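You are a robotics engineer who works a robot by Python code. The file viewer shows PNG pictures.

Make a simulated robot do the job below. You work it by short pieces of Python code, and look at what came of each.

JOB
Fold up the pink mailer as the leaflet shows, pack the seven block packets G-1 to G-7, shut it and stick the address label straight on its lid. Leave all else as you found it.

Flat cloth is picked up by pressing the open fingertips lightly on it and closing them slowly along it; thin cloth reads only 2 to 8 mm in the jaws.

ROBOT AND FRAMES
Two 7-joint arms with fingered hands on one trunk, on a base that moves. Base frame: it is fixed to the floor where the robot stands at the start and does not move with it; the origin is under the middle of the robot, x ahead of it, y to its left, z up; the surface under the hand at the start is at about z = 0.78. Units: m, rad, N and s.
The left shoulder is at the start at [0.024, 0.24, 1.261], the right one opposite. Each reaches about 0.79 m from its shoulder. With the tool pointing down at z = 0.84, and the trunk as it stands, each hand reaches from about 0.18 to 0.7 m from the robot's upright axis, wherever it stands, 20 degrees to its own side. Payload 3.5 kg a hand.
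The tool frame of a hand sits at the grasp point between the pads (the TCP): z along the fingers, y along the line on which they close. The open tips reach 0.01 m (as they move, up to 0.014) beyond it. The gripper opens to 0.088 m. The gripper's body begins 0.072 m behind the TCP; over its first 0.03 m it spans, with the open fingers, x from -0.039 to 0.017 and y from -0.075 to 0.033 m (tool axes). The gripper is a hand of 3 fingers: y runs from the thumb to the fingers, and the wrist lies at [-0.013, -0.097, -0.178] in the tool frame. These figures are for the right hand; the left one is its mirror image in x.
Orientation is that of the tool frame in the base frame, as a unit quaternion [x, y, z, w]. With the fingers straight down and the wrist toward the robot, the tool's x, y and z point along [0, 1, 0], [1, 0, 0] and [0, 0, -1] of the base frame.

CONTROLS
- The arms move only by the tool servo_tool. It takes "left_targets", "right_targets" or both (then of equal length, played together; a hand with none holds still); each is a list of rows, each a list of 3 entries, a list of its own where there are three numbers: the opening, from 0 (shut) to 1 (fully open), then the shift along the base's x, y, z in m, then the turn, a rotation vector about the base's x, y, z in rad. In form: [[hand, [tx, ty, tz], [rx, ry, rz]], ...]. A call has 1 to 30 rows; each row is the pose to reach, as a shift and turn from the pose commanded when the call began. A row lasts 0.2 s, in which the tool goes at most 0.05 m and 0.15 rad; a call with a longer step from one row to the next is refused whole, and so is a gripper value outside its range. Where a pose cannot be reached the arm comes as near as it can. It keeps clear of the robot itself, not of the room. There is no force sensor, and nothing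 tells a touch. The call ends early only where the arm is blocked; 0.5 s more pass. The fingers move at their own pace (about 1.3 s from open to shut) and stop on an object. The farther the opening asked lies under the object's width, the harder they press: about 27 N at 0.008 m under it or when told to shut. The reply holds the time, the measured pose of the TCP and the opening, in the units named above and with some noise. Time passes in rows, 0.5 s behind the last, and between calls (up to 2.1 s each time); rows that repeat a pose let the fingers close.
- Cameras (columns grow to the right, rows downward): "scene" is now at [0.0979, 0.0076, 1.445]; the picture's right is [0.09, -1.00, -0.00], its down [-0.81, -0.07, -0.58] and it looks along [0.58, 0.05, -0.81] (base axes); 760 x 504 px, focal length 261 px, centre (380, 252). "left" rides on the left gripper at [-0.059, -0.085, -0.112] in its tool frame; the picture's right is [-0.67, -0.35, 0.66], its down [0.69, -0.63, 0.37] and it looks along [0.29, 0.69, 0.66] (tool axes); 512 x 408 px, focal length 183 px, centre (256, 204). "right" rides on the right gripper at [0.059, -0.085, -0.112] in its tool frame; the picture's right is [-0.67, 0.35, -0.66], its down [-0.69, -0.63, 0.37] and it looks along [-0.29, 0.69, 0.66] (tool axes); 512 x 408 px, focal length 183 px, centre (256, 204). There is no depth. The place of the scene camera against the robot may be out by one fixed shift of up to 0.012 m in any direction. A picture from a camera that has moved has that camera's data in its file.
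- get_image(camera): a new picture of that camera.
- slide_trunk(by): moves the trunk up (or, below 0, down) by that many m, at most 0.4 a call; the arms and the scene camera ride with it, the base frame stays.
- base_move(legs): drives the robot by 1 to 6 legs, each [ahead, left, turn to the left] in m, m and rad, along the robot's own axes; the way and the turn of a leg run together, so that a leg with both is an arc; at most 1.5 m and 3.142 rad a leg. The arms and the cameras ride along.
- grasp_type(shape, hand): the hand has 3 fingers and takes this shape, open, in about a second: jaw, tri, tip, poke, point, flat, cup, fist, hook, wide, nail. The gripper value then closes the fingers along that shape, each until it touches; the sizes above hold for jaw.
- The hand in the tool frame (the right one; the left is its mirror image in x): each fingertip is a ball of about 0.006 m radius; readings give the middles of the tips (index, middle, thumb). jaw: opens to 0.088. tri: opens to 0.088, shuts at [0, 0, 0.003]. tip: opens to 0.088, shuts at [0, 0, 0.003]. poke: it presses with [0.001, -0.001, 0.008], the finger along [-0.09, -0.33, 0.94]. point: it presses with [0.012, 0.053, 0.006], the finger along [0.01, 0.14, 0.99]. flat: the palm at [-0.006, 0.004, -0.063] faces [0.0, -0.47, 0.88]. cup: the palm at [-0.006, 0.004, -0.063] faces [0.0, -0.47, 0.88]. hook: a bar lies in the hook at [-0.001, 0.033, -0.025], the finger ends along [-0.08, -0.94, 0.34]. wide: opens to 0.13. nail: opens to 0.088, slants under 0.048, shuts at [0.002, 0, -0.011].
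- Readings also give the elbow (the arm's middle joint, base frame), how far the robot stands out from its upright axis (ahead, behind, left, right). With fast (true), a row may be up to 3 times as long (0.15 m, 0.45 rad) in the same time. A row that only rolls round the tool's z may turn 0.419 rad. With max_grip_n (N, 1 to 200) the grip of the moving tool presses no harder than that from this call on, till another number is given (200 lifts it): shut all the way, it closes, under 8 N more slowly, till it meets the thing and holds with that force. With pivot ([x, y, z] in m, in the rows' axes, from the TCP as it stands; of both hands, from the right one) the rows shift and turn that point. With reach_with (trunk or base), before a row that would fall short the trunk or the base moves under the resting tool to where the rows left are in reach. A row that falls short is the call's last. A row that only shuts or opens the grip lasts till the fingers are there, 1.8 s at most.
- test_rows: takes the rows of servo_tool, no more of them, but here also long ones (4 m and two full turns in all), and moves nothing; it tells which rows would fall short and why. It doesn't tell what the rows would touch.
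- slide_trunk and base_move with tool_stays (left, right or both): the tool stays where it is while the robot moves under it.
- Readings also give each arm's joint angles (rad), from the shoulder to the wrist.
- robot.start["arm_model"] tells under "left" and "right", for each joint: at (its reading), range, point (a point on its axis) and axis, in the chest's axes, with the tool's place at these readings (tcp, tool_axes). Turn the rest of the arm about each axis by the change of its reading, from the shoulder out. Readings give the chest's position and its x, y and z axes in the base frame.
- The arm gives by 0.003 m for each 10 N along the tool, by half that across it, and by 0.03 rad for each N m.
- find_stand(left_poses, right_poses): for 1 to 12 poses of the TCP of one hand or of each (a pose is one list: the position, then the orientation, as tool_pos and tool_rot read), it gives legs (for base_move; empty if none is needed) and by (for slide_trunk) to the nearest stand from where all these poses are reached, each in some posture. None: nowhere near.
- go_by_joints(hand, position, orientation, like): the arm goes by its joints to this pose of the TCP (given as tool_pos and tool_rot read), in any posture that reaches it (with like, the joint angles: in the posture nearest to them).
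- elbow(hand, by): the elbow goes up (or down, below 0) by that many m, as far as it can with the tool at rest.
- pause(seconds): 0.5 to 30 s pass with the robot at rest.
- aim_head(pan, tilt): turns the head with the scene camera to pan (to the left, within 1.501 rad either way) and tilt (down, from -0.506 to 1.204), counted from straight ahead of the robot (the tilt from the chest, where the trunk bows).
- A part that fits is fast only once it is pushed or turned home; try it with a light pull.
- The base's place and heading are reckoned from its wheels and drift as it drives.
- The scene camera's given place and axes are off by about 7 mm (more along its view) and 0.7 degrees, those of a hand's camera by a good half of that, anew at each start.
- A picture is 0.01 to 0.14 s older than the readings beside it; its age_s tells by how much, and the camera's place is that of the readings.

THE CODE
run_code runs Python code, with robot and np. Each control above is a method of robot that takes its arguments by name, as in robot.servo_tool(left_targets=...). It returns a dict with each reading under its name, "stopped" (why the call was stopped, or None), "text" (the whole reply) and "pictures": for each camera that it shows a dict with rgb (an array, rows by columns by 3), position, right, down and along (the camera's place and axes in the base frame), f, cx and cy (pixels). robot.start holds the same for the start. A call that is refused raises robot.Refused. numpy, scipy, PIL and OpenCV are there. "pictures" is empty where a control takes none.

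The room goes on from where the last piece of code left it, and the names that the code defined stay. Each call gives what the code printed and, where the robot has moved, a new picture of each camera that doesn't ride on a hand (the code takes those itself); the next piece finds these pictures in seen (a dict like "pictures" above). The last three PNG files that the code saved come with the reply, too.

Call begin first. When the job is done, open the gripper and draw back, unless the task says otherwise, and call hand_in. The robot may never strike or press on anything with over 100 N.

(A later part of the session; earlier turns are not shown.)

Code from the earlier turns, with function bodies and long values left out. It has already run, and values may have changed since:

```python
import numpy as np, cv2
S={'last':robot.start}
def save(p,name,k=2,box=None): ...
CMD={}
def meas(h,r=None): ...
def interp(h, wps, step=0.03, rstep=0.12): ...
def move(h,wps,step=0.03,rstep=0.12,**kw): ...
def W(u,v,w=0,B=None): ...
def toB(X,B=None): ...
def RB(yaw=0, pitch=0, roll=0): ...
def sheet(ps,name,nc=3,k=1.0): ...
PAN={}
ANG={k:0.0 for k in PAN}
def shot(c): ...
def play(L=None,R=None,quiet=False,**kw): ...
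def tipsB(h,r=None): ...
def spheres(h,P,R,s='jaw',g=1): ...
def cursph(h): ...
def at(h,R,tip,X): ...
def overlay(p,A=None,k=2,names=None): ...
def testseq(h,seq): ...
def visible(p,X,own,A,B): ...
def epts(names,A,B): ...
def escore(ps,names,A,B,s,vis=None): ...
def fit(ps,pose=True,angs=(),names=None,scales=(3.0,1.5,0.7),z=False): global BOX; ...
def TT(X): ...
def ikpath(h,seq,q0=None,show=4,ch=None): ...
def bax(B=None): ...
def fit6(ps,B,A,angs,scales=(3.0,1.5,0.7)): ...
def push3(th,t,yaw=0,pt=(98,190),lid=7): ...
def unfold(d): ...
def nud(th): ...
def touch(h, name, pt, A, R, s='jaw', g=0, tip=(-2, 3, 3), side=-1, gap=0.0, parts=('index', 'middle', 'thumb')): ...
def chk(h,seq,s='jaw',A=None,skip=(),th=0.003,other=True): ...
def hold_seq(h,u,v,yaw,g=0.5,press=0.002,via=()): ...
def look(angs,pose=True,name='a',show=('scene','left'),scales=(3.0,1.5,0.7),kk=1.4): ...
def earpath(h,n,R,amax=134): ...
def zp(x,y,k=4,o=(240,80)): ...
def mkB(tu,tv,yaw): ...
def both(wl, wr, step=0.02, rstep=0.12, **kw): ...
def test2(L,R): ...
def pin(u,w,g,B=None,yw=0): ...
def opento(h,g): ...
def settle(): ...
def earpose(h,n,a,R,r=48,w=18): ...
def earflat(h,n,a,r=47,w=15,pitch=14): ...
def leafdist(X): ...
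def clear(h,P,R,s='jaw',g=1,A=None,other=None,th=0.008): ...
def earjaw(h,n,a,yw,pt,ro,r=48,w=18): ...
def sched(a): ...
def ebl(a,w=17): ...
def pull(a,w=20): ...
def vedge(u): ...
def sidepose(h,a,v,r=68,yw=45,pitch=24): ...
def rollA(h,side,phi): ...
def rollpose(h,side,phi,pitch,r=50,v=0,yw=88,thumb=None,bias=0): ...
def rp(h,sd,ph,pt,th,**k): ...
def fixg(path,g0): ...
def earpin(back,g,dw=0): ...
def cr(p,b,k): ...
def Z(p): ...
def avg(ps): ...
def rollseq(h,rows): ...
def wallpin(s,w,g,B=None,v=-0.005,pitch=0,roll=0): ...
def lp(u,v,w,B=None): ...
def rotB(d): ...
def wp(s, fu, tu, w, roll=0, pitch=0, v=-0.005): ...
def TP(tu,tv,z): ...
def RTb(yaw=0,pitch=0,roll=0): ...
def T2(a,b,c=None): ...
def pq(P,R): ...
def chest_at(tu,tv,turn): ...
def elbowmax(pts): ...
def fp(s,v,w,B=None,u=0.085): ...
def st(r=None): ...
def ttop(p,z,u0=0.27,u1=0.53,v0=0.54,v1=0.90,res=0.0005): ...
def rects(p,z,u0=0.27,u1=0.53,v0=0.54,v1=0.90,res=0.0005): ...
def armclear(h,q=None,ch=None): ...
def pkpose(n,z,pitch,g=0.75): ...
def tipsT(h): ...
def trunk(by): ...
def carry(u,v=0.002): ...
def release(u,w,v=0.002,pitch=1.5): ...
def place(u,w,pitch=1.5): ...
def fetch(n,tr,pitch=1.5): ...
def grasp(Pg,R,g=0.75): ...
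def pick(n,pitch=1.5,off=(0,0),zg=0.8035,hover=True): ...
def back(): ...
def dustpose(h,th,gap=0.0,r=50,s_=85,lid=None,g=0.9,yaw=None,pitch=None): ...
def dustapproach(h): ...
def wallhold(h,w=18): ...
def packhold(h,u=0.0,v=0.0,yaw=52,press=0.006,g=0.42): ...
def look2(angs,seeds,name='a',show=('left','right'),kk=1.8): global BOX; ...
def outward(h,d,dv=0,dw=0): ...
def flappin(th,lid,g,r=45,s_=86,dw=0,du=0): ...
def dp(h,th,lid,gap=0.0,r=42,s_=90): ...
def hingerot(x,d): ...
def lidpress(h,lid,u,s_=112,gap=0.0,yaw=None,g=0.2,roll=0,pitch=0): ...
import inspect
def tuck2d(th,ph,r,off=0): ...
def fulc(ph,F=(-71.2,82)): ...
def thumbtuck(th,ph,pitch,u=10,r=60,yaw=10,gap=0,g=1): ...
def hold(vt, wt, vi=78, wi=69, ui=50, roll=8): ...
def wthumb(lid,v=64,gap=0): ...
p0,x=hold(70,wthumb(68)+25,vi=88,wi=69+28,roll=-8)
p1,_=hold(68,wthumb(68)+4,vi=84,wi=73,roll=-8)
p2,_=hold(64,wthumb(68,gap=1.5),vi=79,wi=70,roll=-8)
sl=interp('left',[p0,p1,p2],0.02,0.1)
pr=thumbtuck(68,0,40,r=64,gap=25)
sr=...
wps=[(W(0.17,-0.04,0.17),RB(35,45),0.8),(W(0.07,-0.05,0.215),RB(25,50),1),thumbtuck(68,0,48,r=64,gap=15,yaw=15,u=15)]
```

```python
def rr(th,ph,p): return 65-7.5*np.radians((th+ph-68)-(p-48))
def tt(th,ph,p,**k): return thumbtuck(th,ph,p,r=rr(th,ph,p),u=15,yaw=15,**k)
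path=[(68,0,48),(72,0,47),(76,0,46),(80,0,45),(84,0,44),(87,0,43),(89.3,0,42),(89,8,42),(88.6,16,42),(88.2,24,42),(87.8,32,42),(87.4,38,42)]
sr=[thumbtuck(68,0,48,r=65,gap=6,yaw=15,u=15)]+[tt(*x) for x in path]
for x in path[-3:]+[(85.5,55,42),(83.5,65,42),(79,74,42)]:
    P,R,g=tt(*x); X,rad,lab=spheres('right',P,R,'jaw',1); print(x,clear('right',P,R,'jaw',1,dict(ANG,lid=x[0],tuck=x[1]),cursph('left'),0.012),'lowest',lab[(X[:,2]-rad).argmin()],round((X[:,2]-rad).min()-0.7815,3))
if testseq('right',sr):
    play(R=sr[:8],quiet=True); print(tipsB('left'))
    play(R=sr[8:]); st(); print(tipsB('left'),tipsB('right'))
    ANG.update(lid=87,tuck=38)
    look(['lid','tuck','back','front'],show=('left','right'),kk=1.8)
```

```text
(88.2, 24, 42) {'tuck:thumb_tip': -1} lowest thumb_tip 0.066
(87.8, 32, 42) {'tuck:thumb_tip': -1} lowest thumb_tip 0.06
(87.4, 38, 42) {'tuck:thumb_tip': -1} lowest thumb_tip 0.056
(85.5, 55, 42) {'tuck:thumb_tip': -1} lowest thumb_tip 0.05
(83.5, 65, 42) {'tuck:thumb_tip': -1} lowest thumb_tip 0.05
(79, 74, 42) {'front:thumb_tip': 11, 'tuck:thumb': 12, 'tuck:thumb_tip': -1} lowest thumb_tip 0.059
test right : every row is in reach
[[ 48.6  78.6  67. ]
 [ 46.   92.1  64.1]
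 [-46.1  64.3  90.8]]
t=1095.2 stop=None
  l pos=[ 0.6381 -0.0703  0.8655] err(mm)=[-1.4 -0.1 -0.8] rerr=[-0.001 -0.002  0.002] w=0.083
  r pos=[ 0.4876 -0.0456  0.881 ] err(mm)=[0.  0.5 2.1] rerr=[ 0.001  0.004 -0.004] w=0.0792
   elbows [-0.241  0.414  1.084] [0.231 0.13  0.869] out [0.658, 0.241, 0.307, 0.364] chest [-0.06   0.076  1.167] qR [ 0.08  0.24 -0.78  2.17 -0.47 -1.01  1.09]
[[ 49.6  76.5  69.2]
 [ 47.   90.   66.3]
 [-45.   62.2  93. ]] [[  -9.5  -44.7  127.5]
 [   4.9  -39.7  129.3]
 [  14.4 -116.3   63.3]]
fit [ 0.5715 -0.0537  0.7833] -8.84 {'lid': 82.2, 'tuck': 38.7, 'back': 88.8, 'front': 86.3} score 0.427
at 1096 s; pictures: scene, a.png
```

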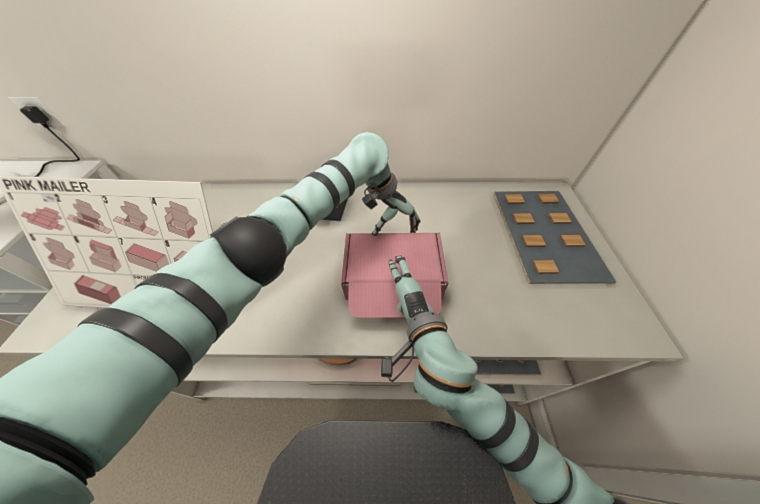

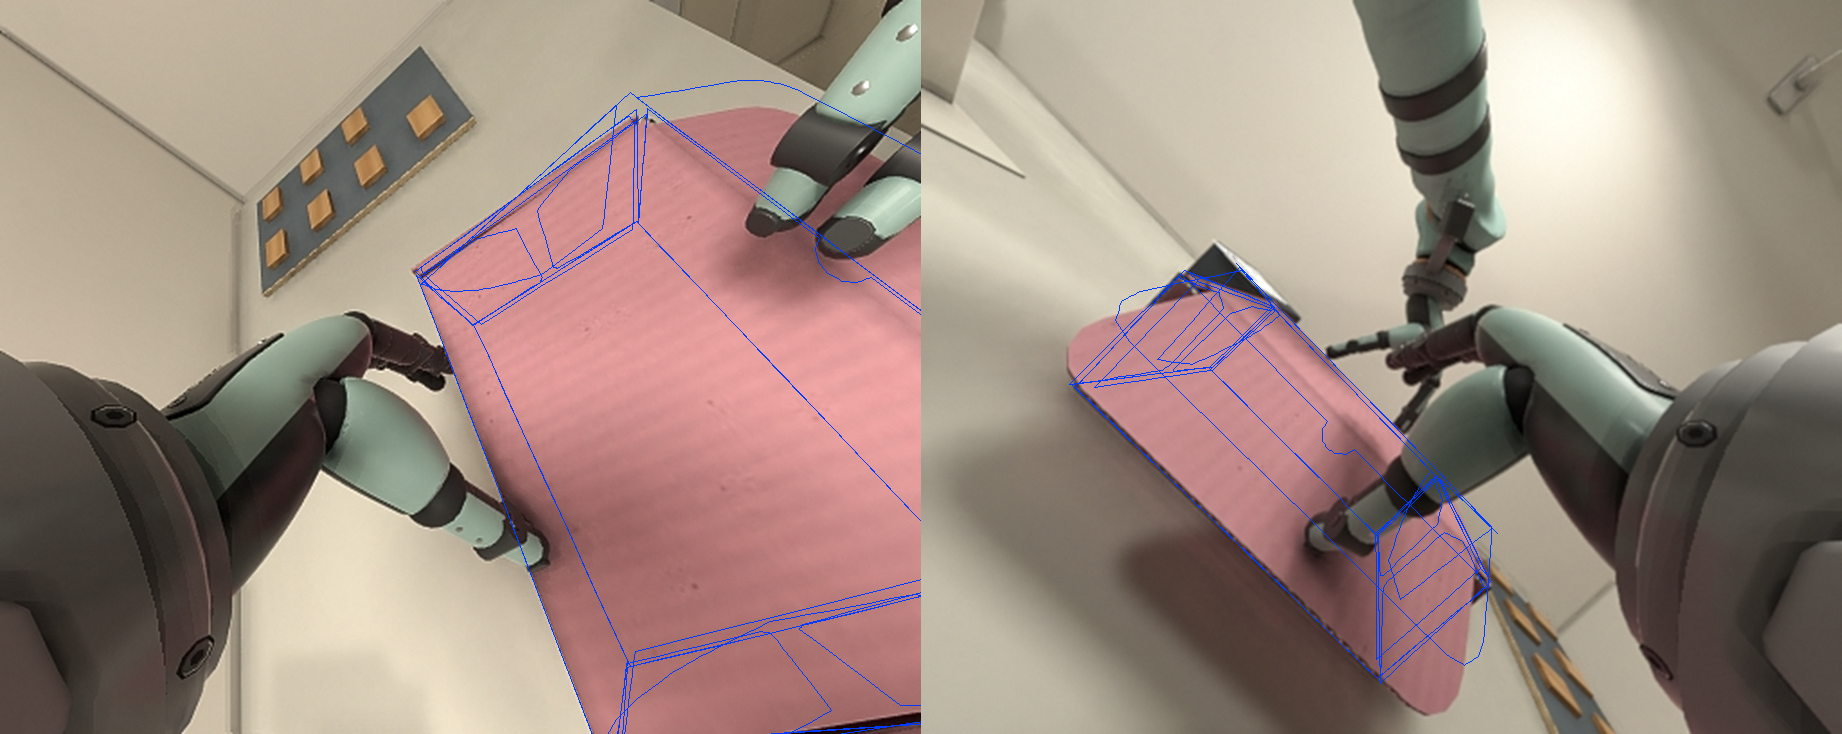

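```python
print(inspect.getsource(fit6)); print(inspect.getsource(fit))
BOX=dict(c=np.array([0.5675,-0.0552,0.7833]),yaw=-10.41); B_prev=dict(BOX)
look2(['lid','tuck','back','front'],[dict(lid=l,tuck=t,back=90,front=86,dv=dv) for l in (86,89) for t in (25,35) for dv in (0,0.004)],name='a')
save(S['ps']['right'],'b',2); 
sheet([cr(S['ps']['scene'],(320,190,480,340),6)],'c',1) 
```

```text
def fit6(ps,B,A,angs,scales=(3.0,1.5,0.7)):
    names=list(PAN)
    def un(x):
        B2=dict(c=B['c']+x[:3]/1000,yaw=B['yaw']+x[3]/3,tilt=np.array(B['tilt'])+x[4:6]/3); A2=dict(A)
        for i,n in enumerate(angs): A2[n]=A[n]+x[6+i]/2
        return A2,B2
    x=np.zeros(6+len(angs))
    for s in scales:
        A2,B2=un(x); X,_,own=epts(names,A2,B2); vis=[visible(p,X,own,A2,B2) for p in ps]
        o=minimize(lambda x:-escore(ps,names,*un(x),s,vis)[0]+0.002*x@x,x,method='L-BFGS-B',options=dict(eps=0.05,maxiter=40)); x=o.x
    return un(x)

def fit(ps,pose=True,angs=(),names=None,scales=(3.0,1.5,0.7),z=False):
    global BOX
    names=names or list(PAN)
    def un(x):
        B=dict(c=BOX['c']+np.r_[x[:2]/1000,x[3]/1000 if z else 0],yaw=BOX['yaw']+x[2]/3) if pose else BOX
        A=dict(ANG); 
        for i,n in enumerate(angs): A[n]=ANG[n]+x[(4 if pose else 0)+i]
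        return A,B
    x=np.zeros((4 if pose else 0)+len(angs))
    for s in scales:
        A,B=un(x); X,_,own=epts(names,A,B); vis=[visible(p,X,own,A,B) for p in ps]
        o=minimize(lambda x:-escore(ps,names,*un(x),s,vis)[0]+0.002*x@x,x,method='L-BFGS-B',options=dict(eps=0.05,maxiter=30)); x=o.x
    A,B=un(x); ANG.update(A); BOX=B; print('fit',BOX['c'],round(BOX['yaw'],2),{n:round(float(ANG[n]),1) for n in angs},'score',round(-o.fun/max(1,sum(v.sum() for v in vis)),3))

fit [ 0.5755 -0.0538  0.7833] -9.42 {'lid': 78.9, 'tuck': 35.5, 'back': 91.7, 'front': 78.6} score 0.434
at 1098 s; pictures: a.png, b.png, c.png
```

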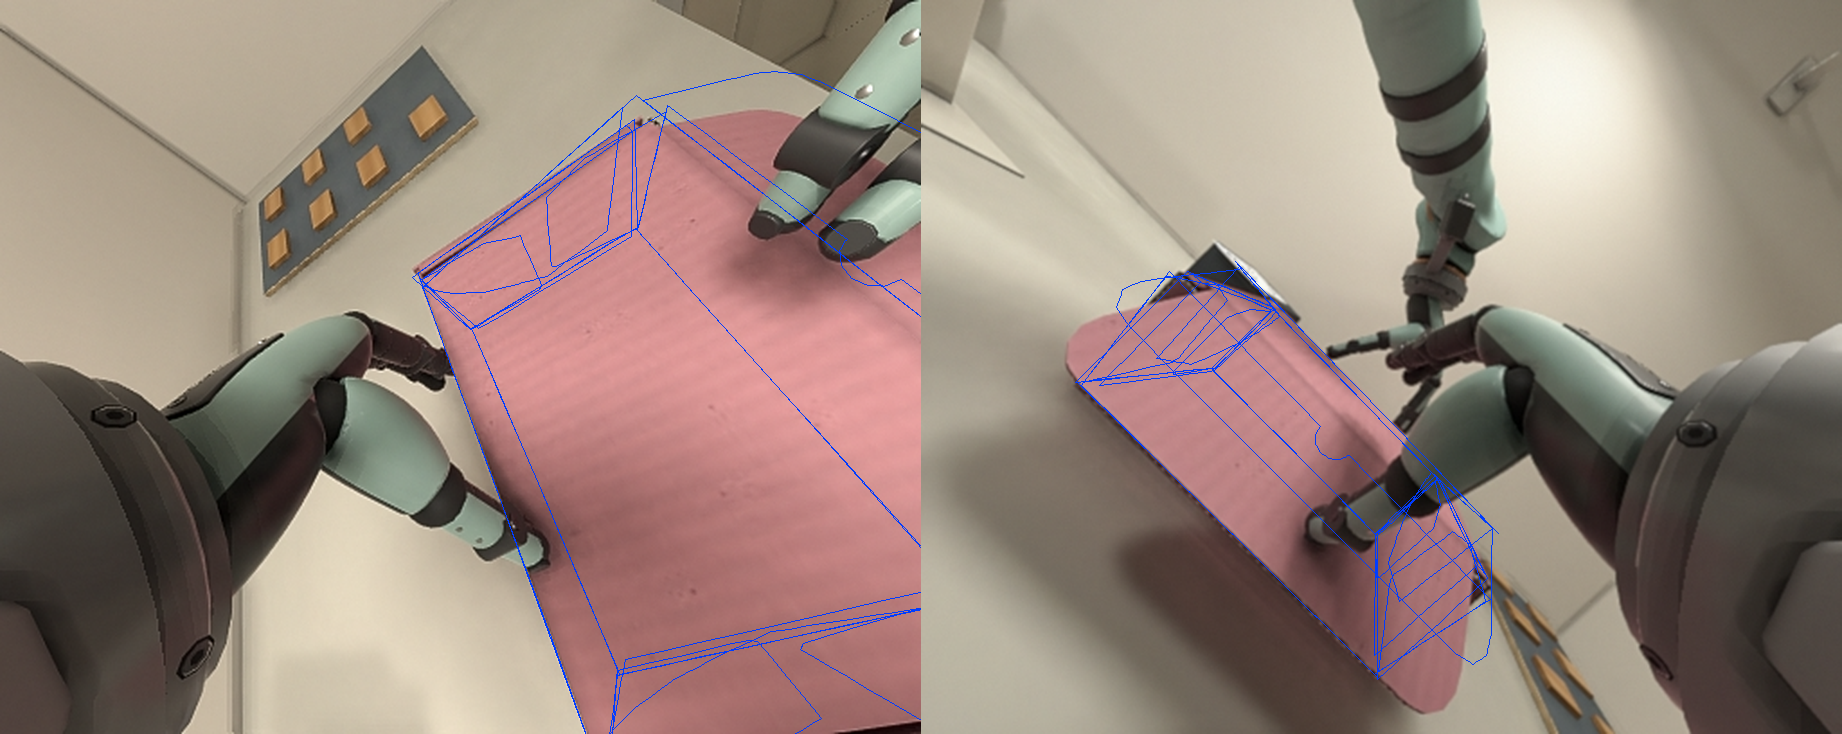

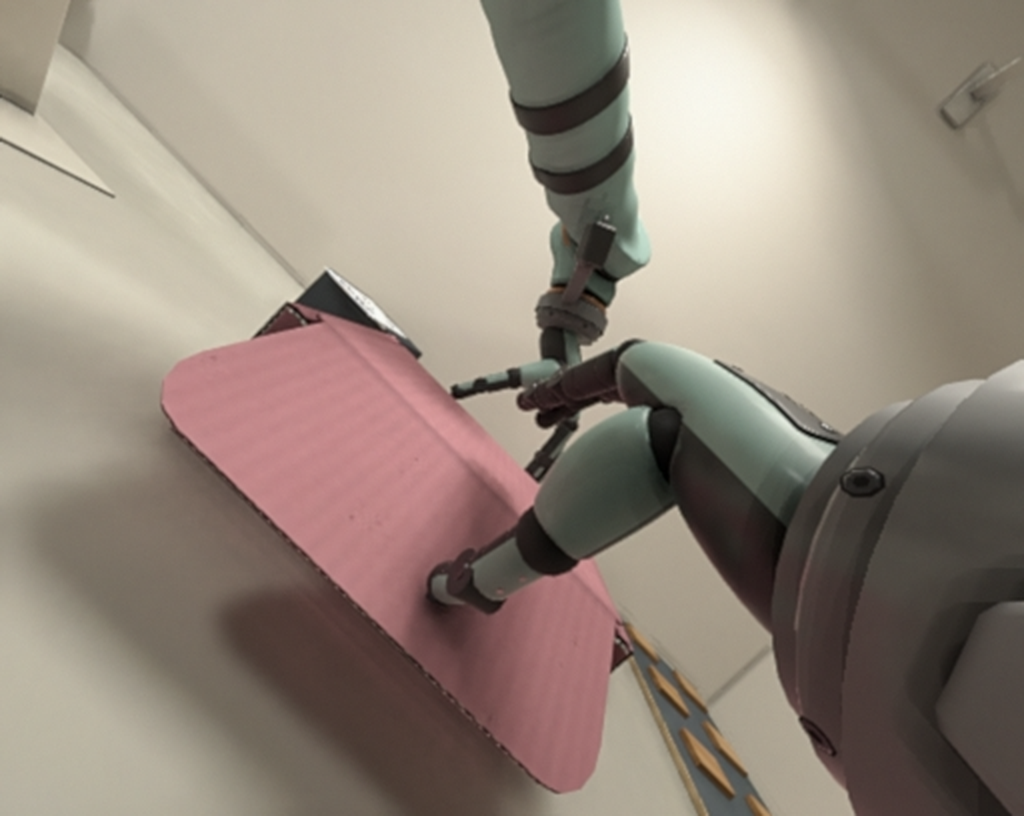

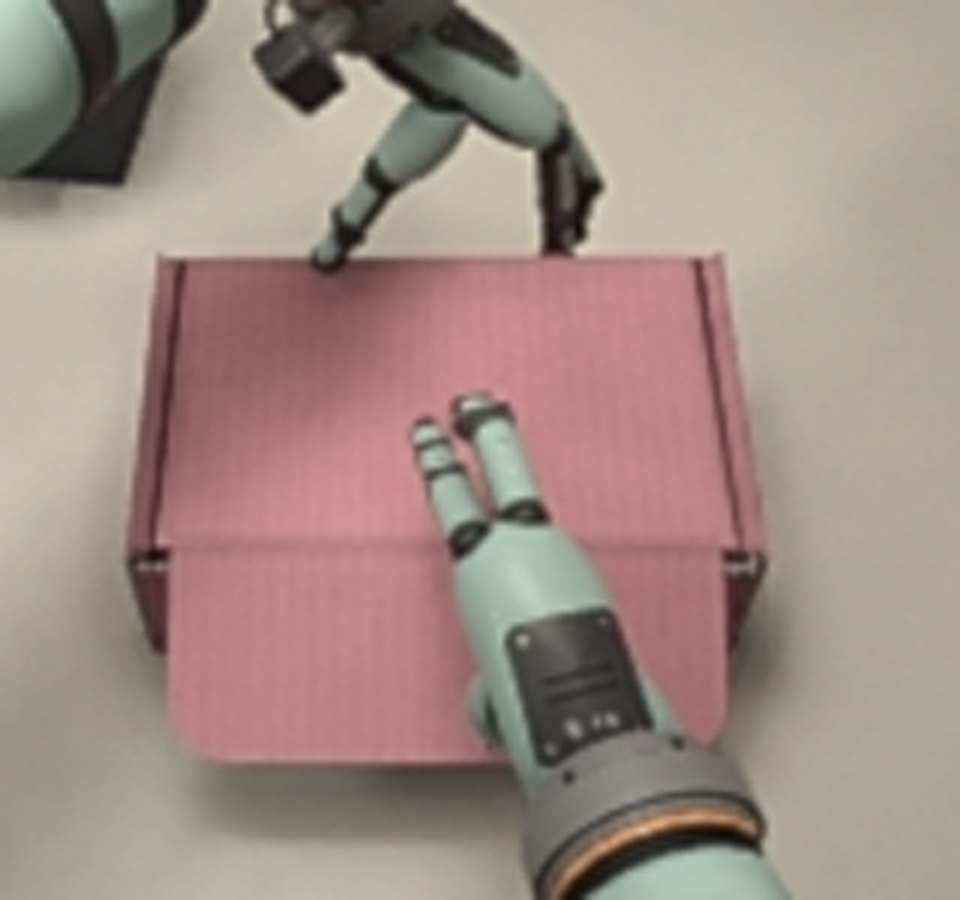

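```python
ps=list(S['ps'].values()); res=[]
for tl in (0,2,-2):
  for tk in (26,34):
    A=dict(ANG,lid=89,tuck=tk,back=90,front=86); B=dict(c=B_prev['c']+[0,0,0.0012*abs(tl)],yaw=B_prev['yaw']+1,tilt=np.array([tl,0.]))
    A2,B2=fit6(ps,B,A,['lid','tuck','back','front'])
    X,_,own=epts(list(PAN),A2,B2); vis=[visible(p,X,own,A2,B2) for p in ps]; sc=escore(ps,list(PAN),A2,B2,0.7,vis)[0]/sum(v.sum() for v in vis)
    res.append((sc,A2,B2)); print(round(sc,3),{k:round(A2[k],1) for k in ('lid','tuck','back','front')},B2['c'],round(B2['yaw'],1),B2['tilt'].round(1))
```

```text
0.427 {'lid': np.float64(87.9), 'tuck': np.float64(26.2), 'back': np.float64(89.1), 'front': np.float64(85.8)} [ 0.5705 -0.0543  0.7887] -9.5 [ 1.3 -0.4]
0.474 {'lid': np.float64(87.7), 'tuck': np.float64(33.2), 'back': np.float64(90.6), 'front': np.float64(84.8)} [ 0.5746 -0.0526  0.7868] -9.1 [2.2 0.4]
0.428 {'lid': np.float64(88.0), 'tuck': np.float64(25.9), 'back': np.float64(89.1), 'front': np.float64(86.0)} [ 0.5707 -0.0542  0.7888] -9.4 [ 1.6 -0.3]
0.47 {'lid': np.float64(86.6), 'tuck': np.float64(32.3), 'back': np.float64(90.3), 'front': np.float64(84.5)} [ 0.5741 -0.0526  0.7866] -9.1 [1.9 0.5]
0.473 {'lid': np.float64(87.2), 'tuck': np.float64(26.2), 'back': np.float64(90.7), 'front': np.float64(85.3)} [ 0.5751 -0.0525  0.7867] -9.1 [2.5 0.6]
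0.481 {'lid': np.float64(87.4), 'tuck': np.float64(34.4), 'back': np.float64(90.6), 'front': np.float64(85.2)} [ 0.5746 -0.0524  0.7869] -9.0 [2.4 0.5]
at 1098 s; pictures: none, as the robot has not moved
```

```python
BOX=dict(c=W(0,0.003,0,B_prev),yaw=-9.6); ANG.update(lid=87,tuck=34,back=90,front=87)
path=[(87,44,42),(86.3,50,42),(85.5,56,42),(84.5,61,42),(83,66,42),(81,71,42)]
sr=[tt(*x) for x in path]
play(R=sr); print(tipsB('left'),tipsB('right'), tuck2d(81,71,rr(81,71,42),7.5)[0])
def look6(seeds,angs=('lid','tuck','back','front'),name='a',kk=1.8,show=('left','right')):
    global BOX
    ps={c:shot(c) for c in ('scene','left','right')}; S['ps']=ps; pl=list(ps.values()); res=[]
    for sd in seeds:
        sd=dict(sd); tl=sd.pop('tilt',0); dv=sd.pop('dv',0)
        A=dict(ANG,**sd); B=dict(c=W(0,dv,0.0012*abs(tl)),yaw=BOX['yaw'],tilt=np.array([tl,0.]))
        A2,B2=fit6(pl,B,A,list(angs))
        X,_,own=epts(list(PAN),A2,B2); vis=[visible(p,X,own,A2,B2) for p in pl]; sc=escore(pl,list(PAN),A2,B2,0.7,vis)[0]/sum(v.sum() for v in vis)
        res.append((sc,A2,B2))
    res.sort(key=lambda r:-r[0])
    for sc,A2,B2 in res[:3]: print(round(sc,3),{k:round(float(A2[k]),1) for k in angs},(toB(B2['c'])*1000).round(1),round(B2['yaw'],1),B2['tilt'].round(1))
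    B0=BOX; BOX=res[0][2]
    try: sheet([np.array(overlay(ps[c],res[0][1],k=kk)) for c in show],name,len(show))
    finally: BOX=B0
    return res[0]
r6=look6([dict(lid=l,tuck=t,tilt=tl) for l,t in ((84,60),(82,68)) for tl in (0,2)])
```

```text
t=1101.9 stop=None
  l pos=[ 0.6401 -0.069   0.8658] err(mm)=[ 0.6  1.2 -0.5] rerr=[-0.001 -0.004  0.006] w=0.0829
  r pos=[ 0.5094 -0.0511  0.8768] err(mm)=[-1.2  0.1 -0.3] rerr=[ 0.006  0.013 -0.001] w=0.0781
[[ 49.9  75.6  69.2]
 [ 46.5  88.3  66.6]
 [-45.8  61.4  93.3]] [[ -8.9 -25.1 123. ]
 [  5.4 -20.  124.7]
 [ 13.9 -97.8  59.5]] [-95.0473  59.6188]
0.405 {'lid': 82.6, 'tuck': 59.7, 'back': 87.8, 'front': 87.1} [-2.6  2.3  2.9] -9.9 [ 1.7 -0.2]
0.404 {'lid': 81.9, 'tuck': 67.8, 'back': 88.5, 'front': 86.5} [-1.4  2.7  1.9] -10.1 [ 0.5 -0.7]
0.404 {'lid': 84.3, 'tuck': 67.9, 'back': 89.9, 'front': 86.4} [-2.7  5.   3.3] -9.7 [1.9 0.2]
at 1103 s; pictures: scene, a.png
```

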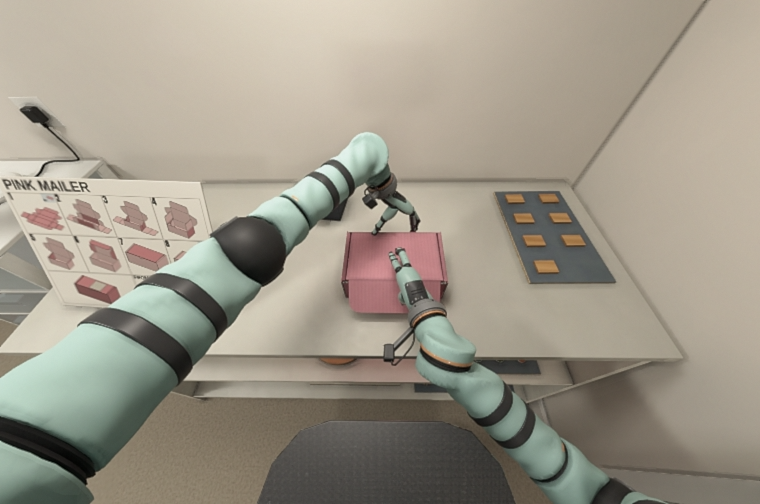

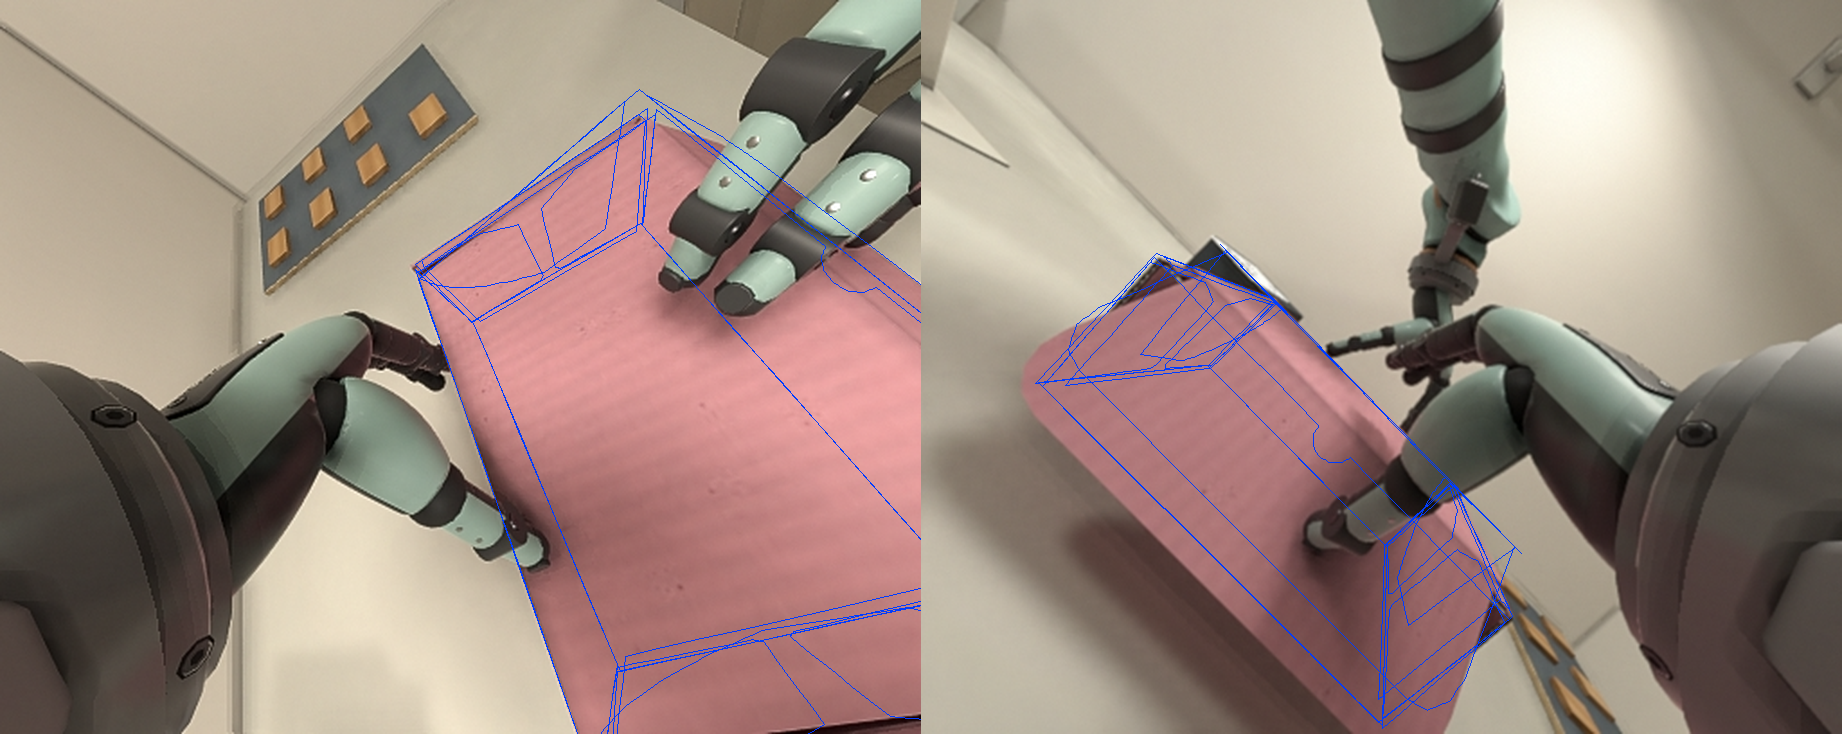

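```python
save(S['ps']['right'],'b',2.5); save(S['ps']['left'],'a',2.5)
sheet([cr(S['ps']['scene'],(320,190,480,340),6)],'c',1)
for c in S['ps']: print(c,(toB(S['ps'][c]['position'])*1000).round())
```

```text
scene [ -23. -356.  571.]
left [-42.  19. 225.]
right [ -16. -217.  126.]
at 1103 s; pictures: b.png, a.png, c.png
```

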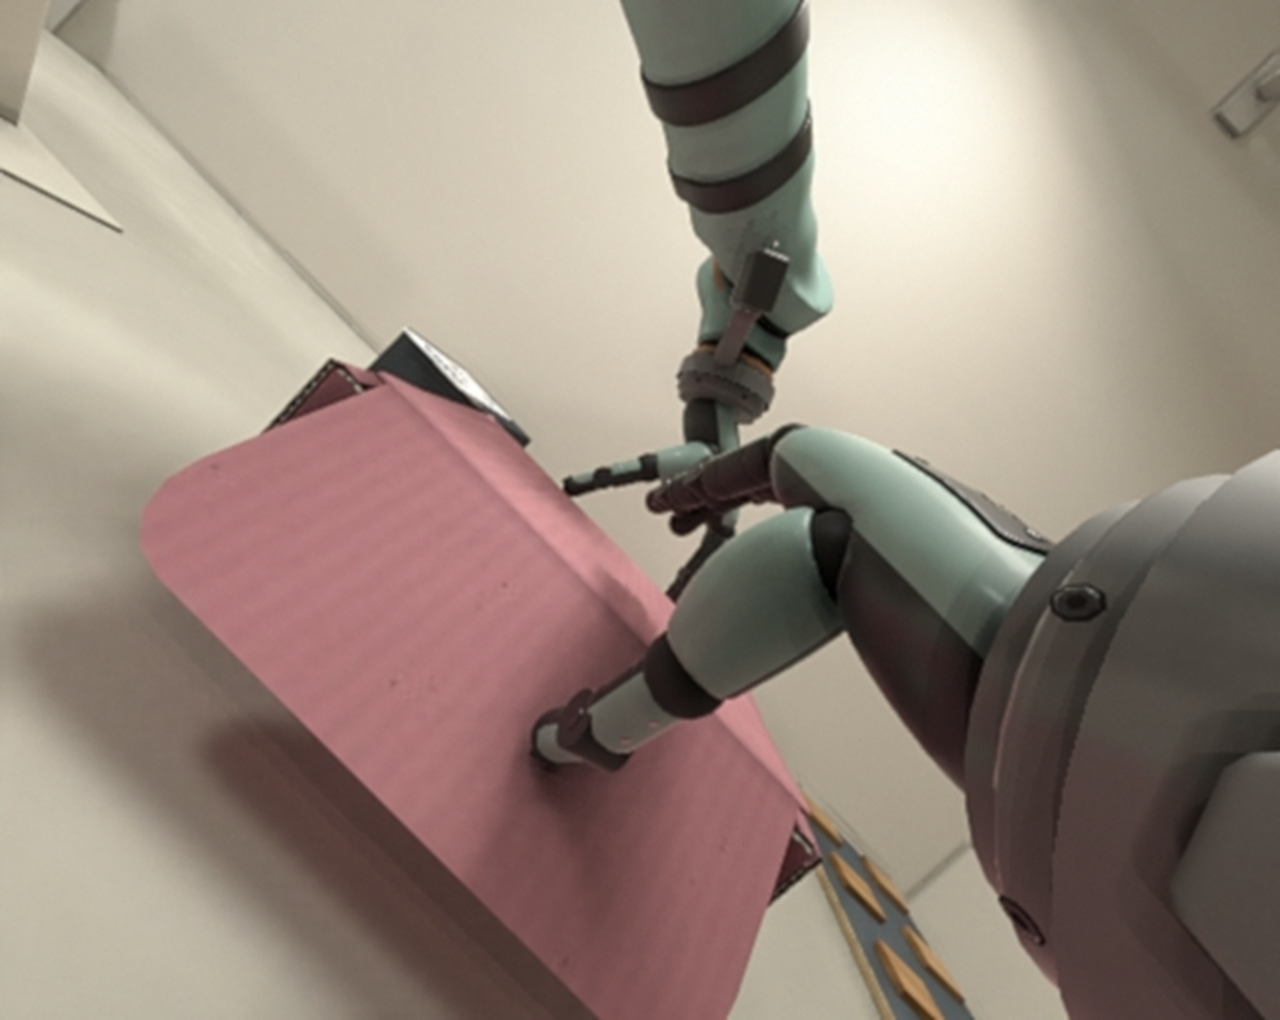

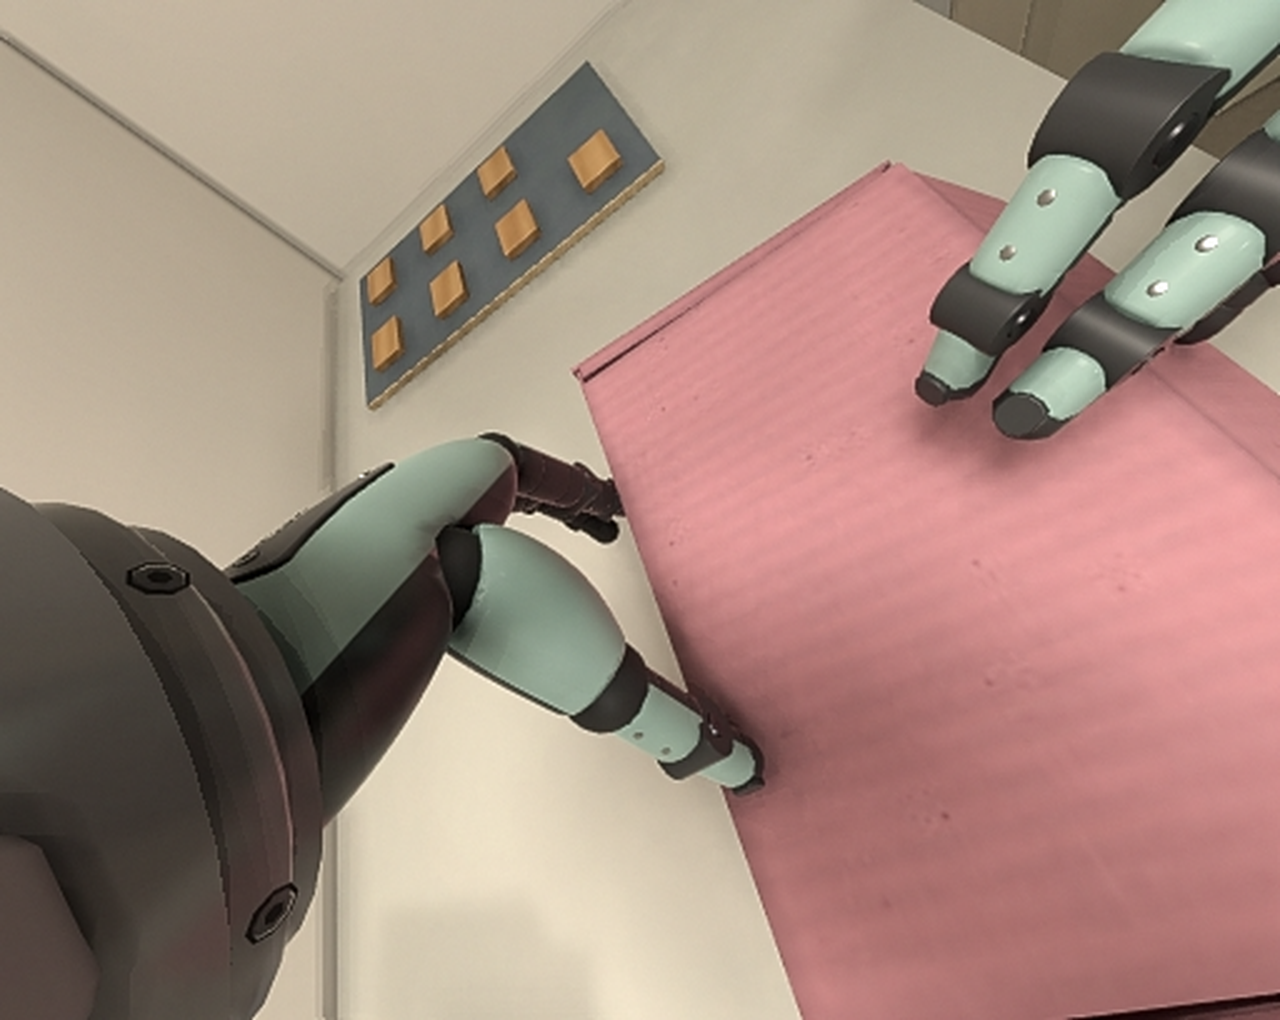

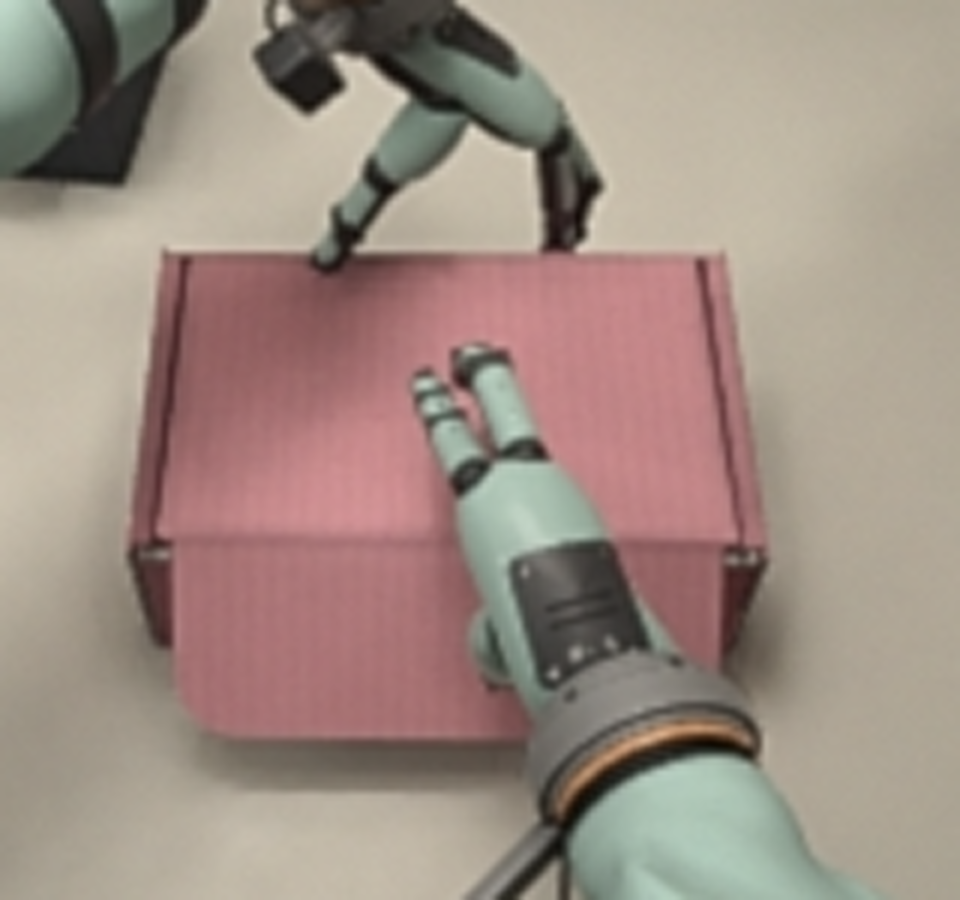

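```python
def ray(p,uv): 
    d=p['along']+p['right']*(uv[0]-p['cx'])/p['f']+p['down']*(uv[1]-p['cy'])/p['f']; return np.array(p['position']),d/np.linalg.norm(d)
def line2(obs):
    # lines along u: intersect rays in the (v,w) plane
    A_=[];b=[]; U,V,Z=bax()
    for p,uv in obs:
        o,d=ray(p,uv); o=np.ravel(toB(o))[1:]*1000; d=np.array([d@V,d@Z]); d/=np.linalg.norm(d); n=np.array([-d[1],d[0]]); A_.append(n); b.append(n@o)
    x=np.linalg.lstsq(np.array(A_),np.array(b),rcond=None)[0]; return x.round(1),(np.array(A_)@x-b).round(1)
pS,pL,pR=[S['ps'][c] for c in ('scene','left','right')]
sc_=lambda x,y:(pS,(320+x/6,190+y/6)); l_=lambda x,y:(pL,(x/2.5,y/2.5)); r_=lambda x,y:(pR,(x/2.5,y/2.5))
print('crease',line2([sc_(300,540),l_(1220,428),r_(560,555)]))
print('tip',line2([sc_(350,738),l_(1240,367),r_(370,797)]))
print('hinge',line2([sc_(420,254),l_(680,665),r_(580,503)]))
print('front top L',line2([sc_(150,551),r_(345,370)]))
print(S['last']['text'])
```

```text
crease (array([-65.7,  89.8]), array([ 0.5, -0.4, -0.5]))
tip (array([-116.5,   32.5]), array([-0.6,  0.2,  0.5]))
hinge (array([70.2, 90.4]), array([ 0.9, -0.6, -0.3]))
front top L (array([-66.7,  82.3]), array([0., 0.]))
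time_s: 1101.9
left_tool_pos: [0.6401, -0.069, 0.8658]
left_tool_rot: [0.99, 0.023, -0.069, -0.119]
left_grip_width: 0.0829
left_shape: jaw
left_fingertips: [[-0.0047, 0.0502, 0.002], [0.0087, 0.05, 0.0029], [0.0001, -0.0494, 0.001]]
left_joint angles: [1.365, 0.113, -0.728, 0.572, 1.738, -1.609, -0.293]
left_elbow: [0.4511, 0.1652, 1.0853]
right_tool_pos: [0.5094, -0.0511, 0.8768]
right_tool_rot: [0.631, 0.691, 0.263, 0.235]
right_grip_width: 0.0781
right_shape: jaw
right_fingertips: [[0.005, 0.0483, 0.0032], [-0.0102, 0.0504, 0.0027], [0.0012, -0.0508, 0.0007]]
right_joint angles: [0.138, 0.251, -0.738, 2.122, -0.393, -0.983, 1.07]
right_elbow: [0.1058, -0.2568, 0.8698]
right joints allow a turn about the tool's z of: [0.524, -2.618]
trunk travel left (down, up): [-0.244, 0.211]
robot x, y, heading: [0.08, 0.0472, -0.163]
stands out: [0.658, 0.241, 0.307, 0.364]
chest position: [0.0863, 0.046, 1.1674]
chest axes: [[0.9797, -0.1603, -0.1205], [0.1615, 0.9869, 0.0002], [0.1189, -0.0197, 0.9927]]
head pan, tilt: [0.0, 0.798]
at 1103 s; pictures: none, as the robot has not moved
```

```python
def thumbat(v,w,p=42,u=15,yaw=15,g=1):
    R=RB(yaw,p); return at('right',R,(0,-50,1),W(u/1000,v/1000,w/1000)),R,g
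move('right',[thumbat(-108,70),thumbat(-122,88),thumbat(-135,115),thumbat(-145,145,45)],0.008,0.1)
look2(['lid','tuck','back','front'],[dict(lid=l,tuck=t,back=90,front=86) for l in (66,72,78) for t in (15,25)],name='a')
print(tipsB('left'))
```

```text
t=1108.0 stop=None
  l pos=[ 0.6398 -0.069   0.8646] err(mm)=[ 0.3  1.2 -1.7] rerr=[-0.005  0.     0.003] w=0.0815
  r pos=[ 0.4598 -0.0429  0.9646] err(mm)=[0.3 0.2 0.2] rerr=[ 0.001  0.001 -0.   ] w=0.0805
fit [ 0.5633 -0.0525  0.7833] -11.51 {'lid': 88.7, 'tuck': 30.6, 'back': 85.3, 'front': 85.8} score 0.431
[[ 48.9  85.   69.2]
 [ 45.5  96.9  65.6]
 [-46.1  67.3  91.9]]
at 1109 s; pictures: scene, a.png
```

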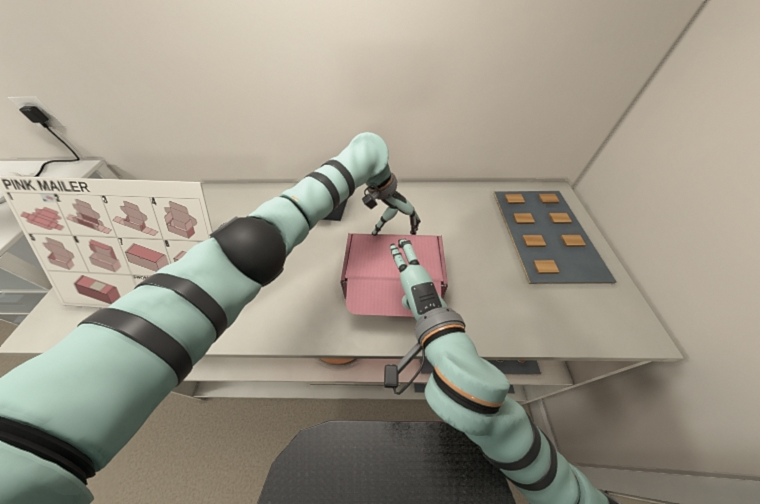

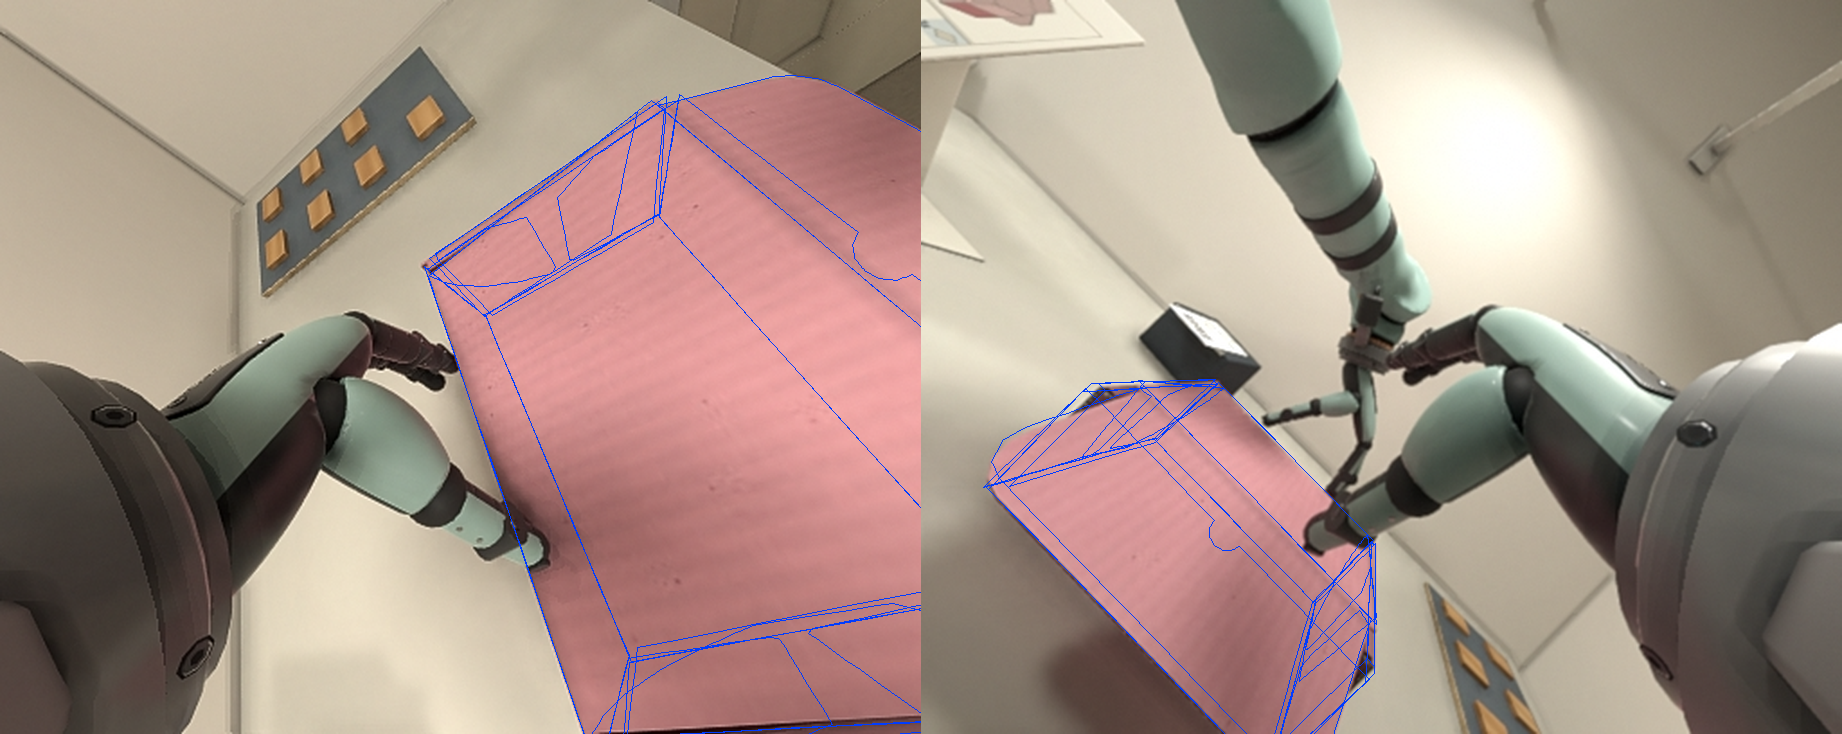

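```python
BOX=dict(B_prev); 
pa,_=hold(66,101,vi=82,wi=72,roll=-8); pb,_=hold(84,98,vi=84,wi=74,roll=-8)
move('left',[pa,pb],0.005,0.05)
look2(['lid','tuck','back','front'],[dict(lid=l,tuck=t,back=90,front=86) for l in (70,78,86) for t in (22,32)],name='a')
print(tipsB('left'))
sheet([cr(S['ps']['scene'],(320,190,480,340),6)],'c',1); save(S['ps']['right'],'b',2.5)
```

```text
extra: {'left hand out of reach, approached as far as the arm can': 'row 5 (row 5: the arm is stretched; short by 0.006 m and 0.07 rad)'}
!! at rows 0 .. 6
t=1112.8 stop=None
  l pos=[ 0.6459 -0.0706  0.8685] err(mm)=[-6.4  2.8 -1.8] rerr=[ 0.034 -0.002  0.105] w=0.0815
  r pos=[ 0.4599 -0.0434  0.9645] err(mm)=[ 0.4 -0.3  0.1] rerr=[ 0.001  0.001 -0.   ] w=0.0805
Traceback (most recent call last):
  File "code217", line 3, in <module>
    move('left',[pa,pb],0.005,0.05)
    ~~~~^^^^^^^^^^^^^^^^^^^^^^^^^^^
  File "code3", line 56, in move
    return play(L=s if h=='left' else None,R=s if h=='right' else None,**kw)
  File "code16", line 23, in play
    raise RuntimeError('move ended short')
RuntimeError: move ended short
at 1113 s; pictures: scene
```

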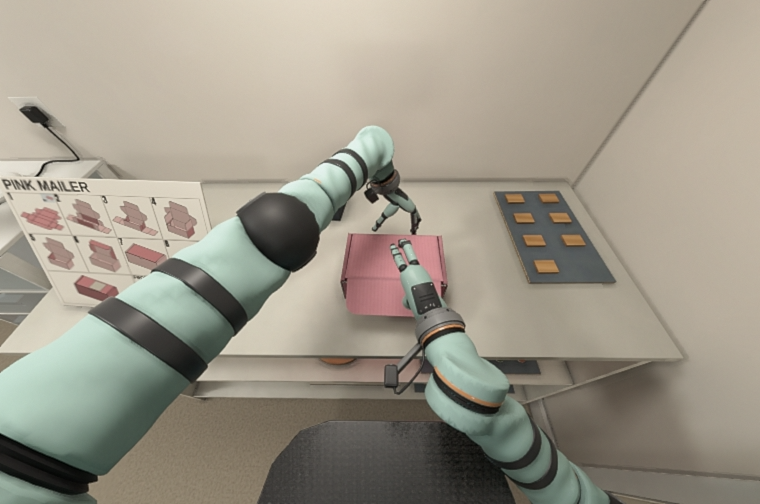

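```python
print(CMD['left'][0],CMD['left'][2], (CMD['left'][1]*meas('left')[1].inv()).magnitude() if isinstance(meas('left'),(tuple,list)) else meas('left'))
pb,x=hold(74,104,vi=82,wi=78,roll=2); print(x); ikpath('left',[pb],show=1)
move('left',[pb],0.005,0.05)
look2(['lid','tuck','back','front'],[dict(lid=l,tuck=t,back=90,front=86) for l in (70,78,86) for t in (22,32)],name='a')
print(tipsB('left'))
sheet([cr(S['ps']['scene'],(320,190,480,340),6)],'c',1); save(S['ps']['right'],'b',2.5)
```

```text
[ 0.6459 -0.0706  0.8685] 1 0.0
[-82.2295 -14.5455]
   0 [ 1.31  0.15 -0.74  0.78  1.61 -1.59 -0.32] err 0.0 elbow [-0.256  0.414  1.072] wrist [-0.091  0.649  1.073]
   max err mm 0.0
t=1117.1 stop=None
  l pos=[ 0.6446 -0.0726  0.876 ] err(mm)=[-1.6 -0.   0.3] rerr=[ 0.004 -0.003 -0.002] w=0.0815
  r pos=[ 0.4601 -0.0431  0.9645] err(mm)=[ 0.6 -0.   0.1] rerr=[ 0.001  0.001 -0.   ] w=0.0805
fit [ 0.5635 -0.0525  0.7833] -11.5 {'lid': 89.0, 'tuck': 24.0, 'back': 85.3, 'front': 86.3} score 0.433
[[ 51.3  86.8  78.9]
 [ 49.3  99.5  77.5]
 [-44.   76.3 104.3]]
at 1118 s; pictures: scene, a.png, c.png, b.png
```

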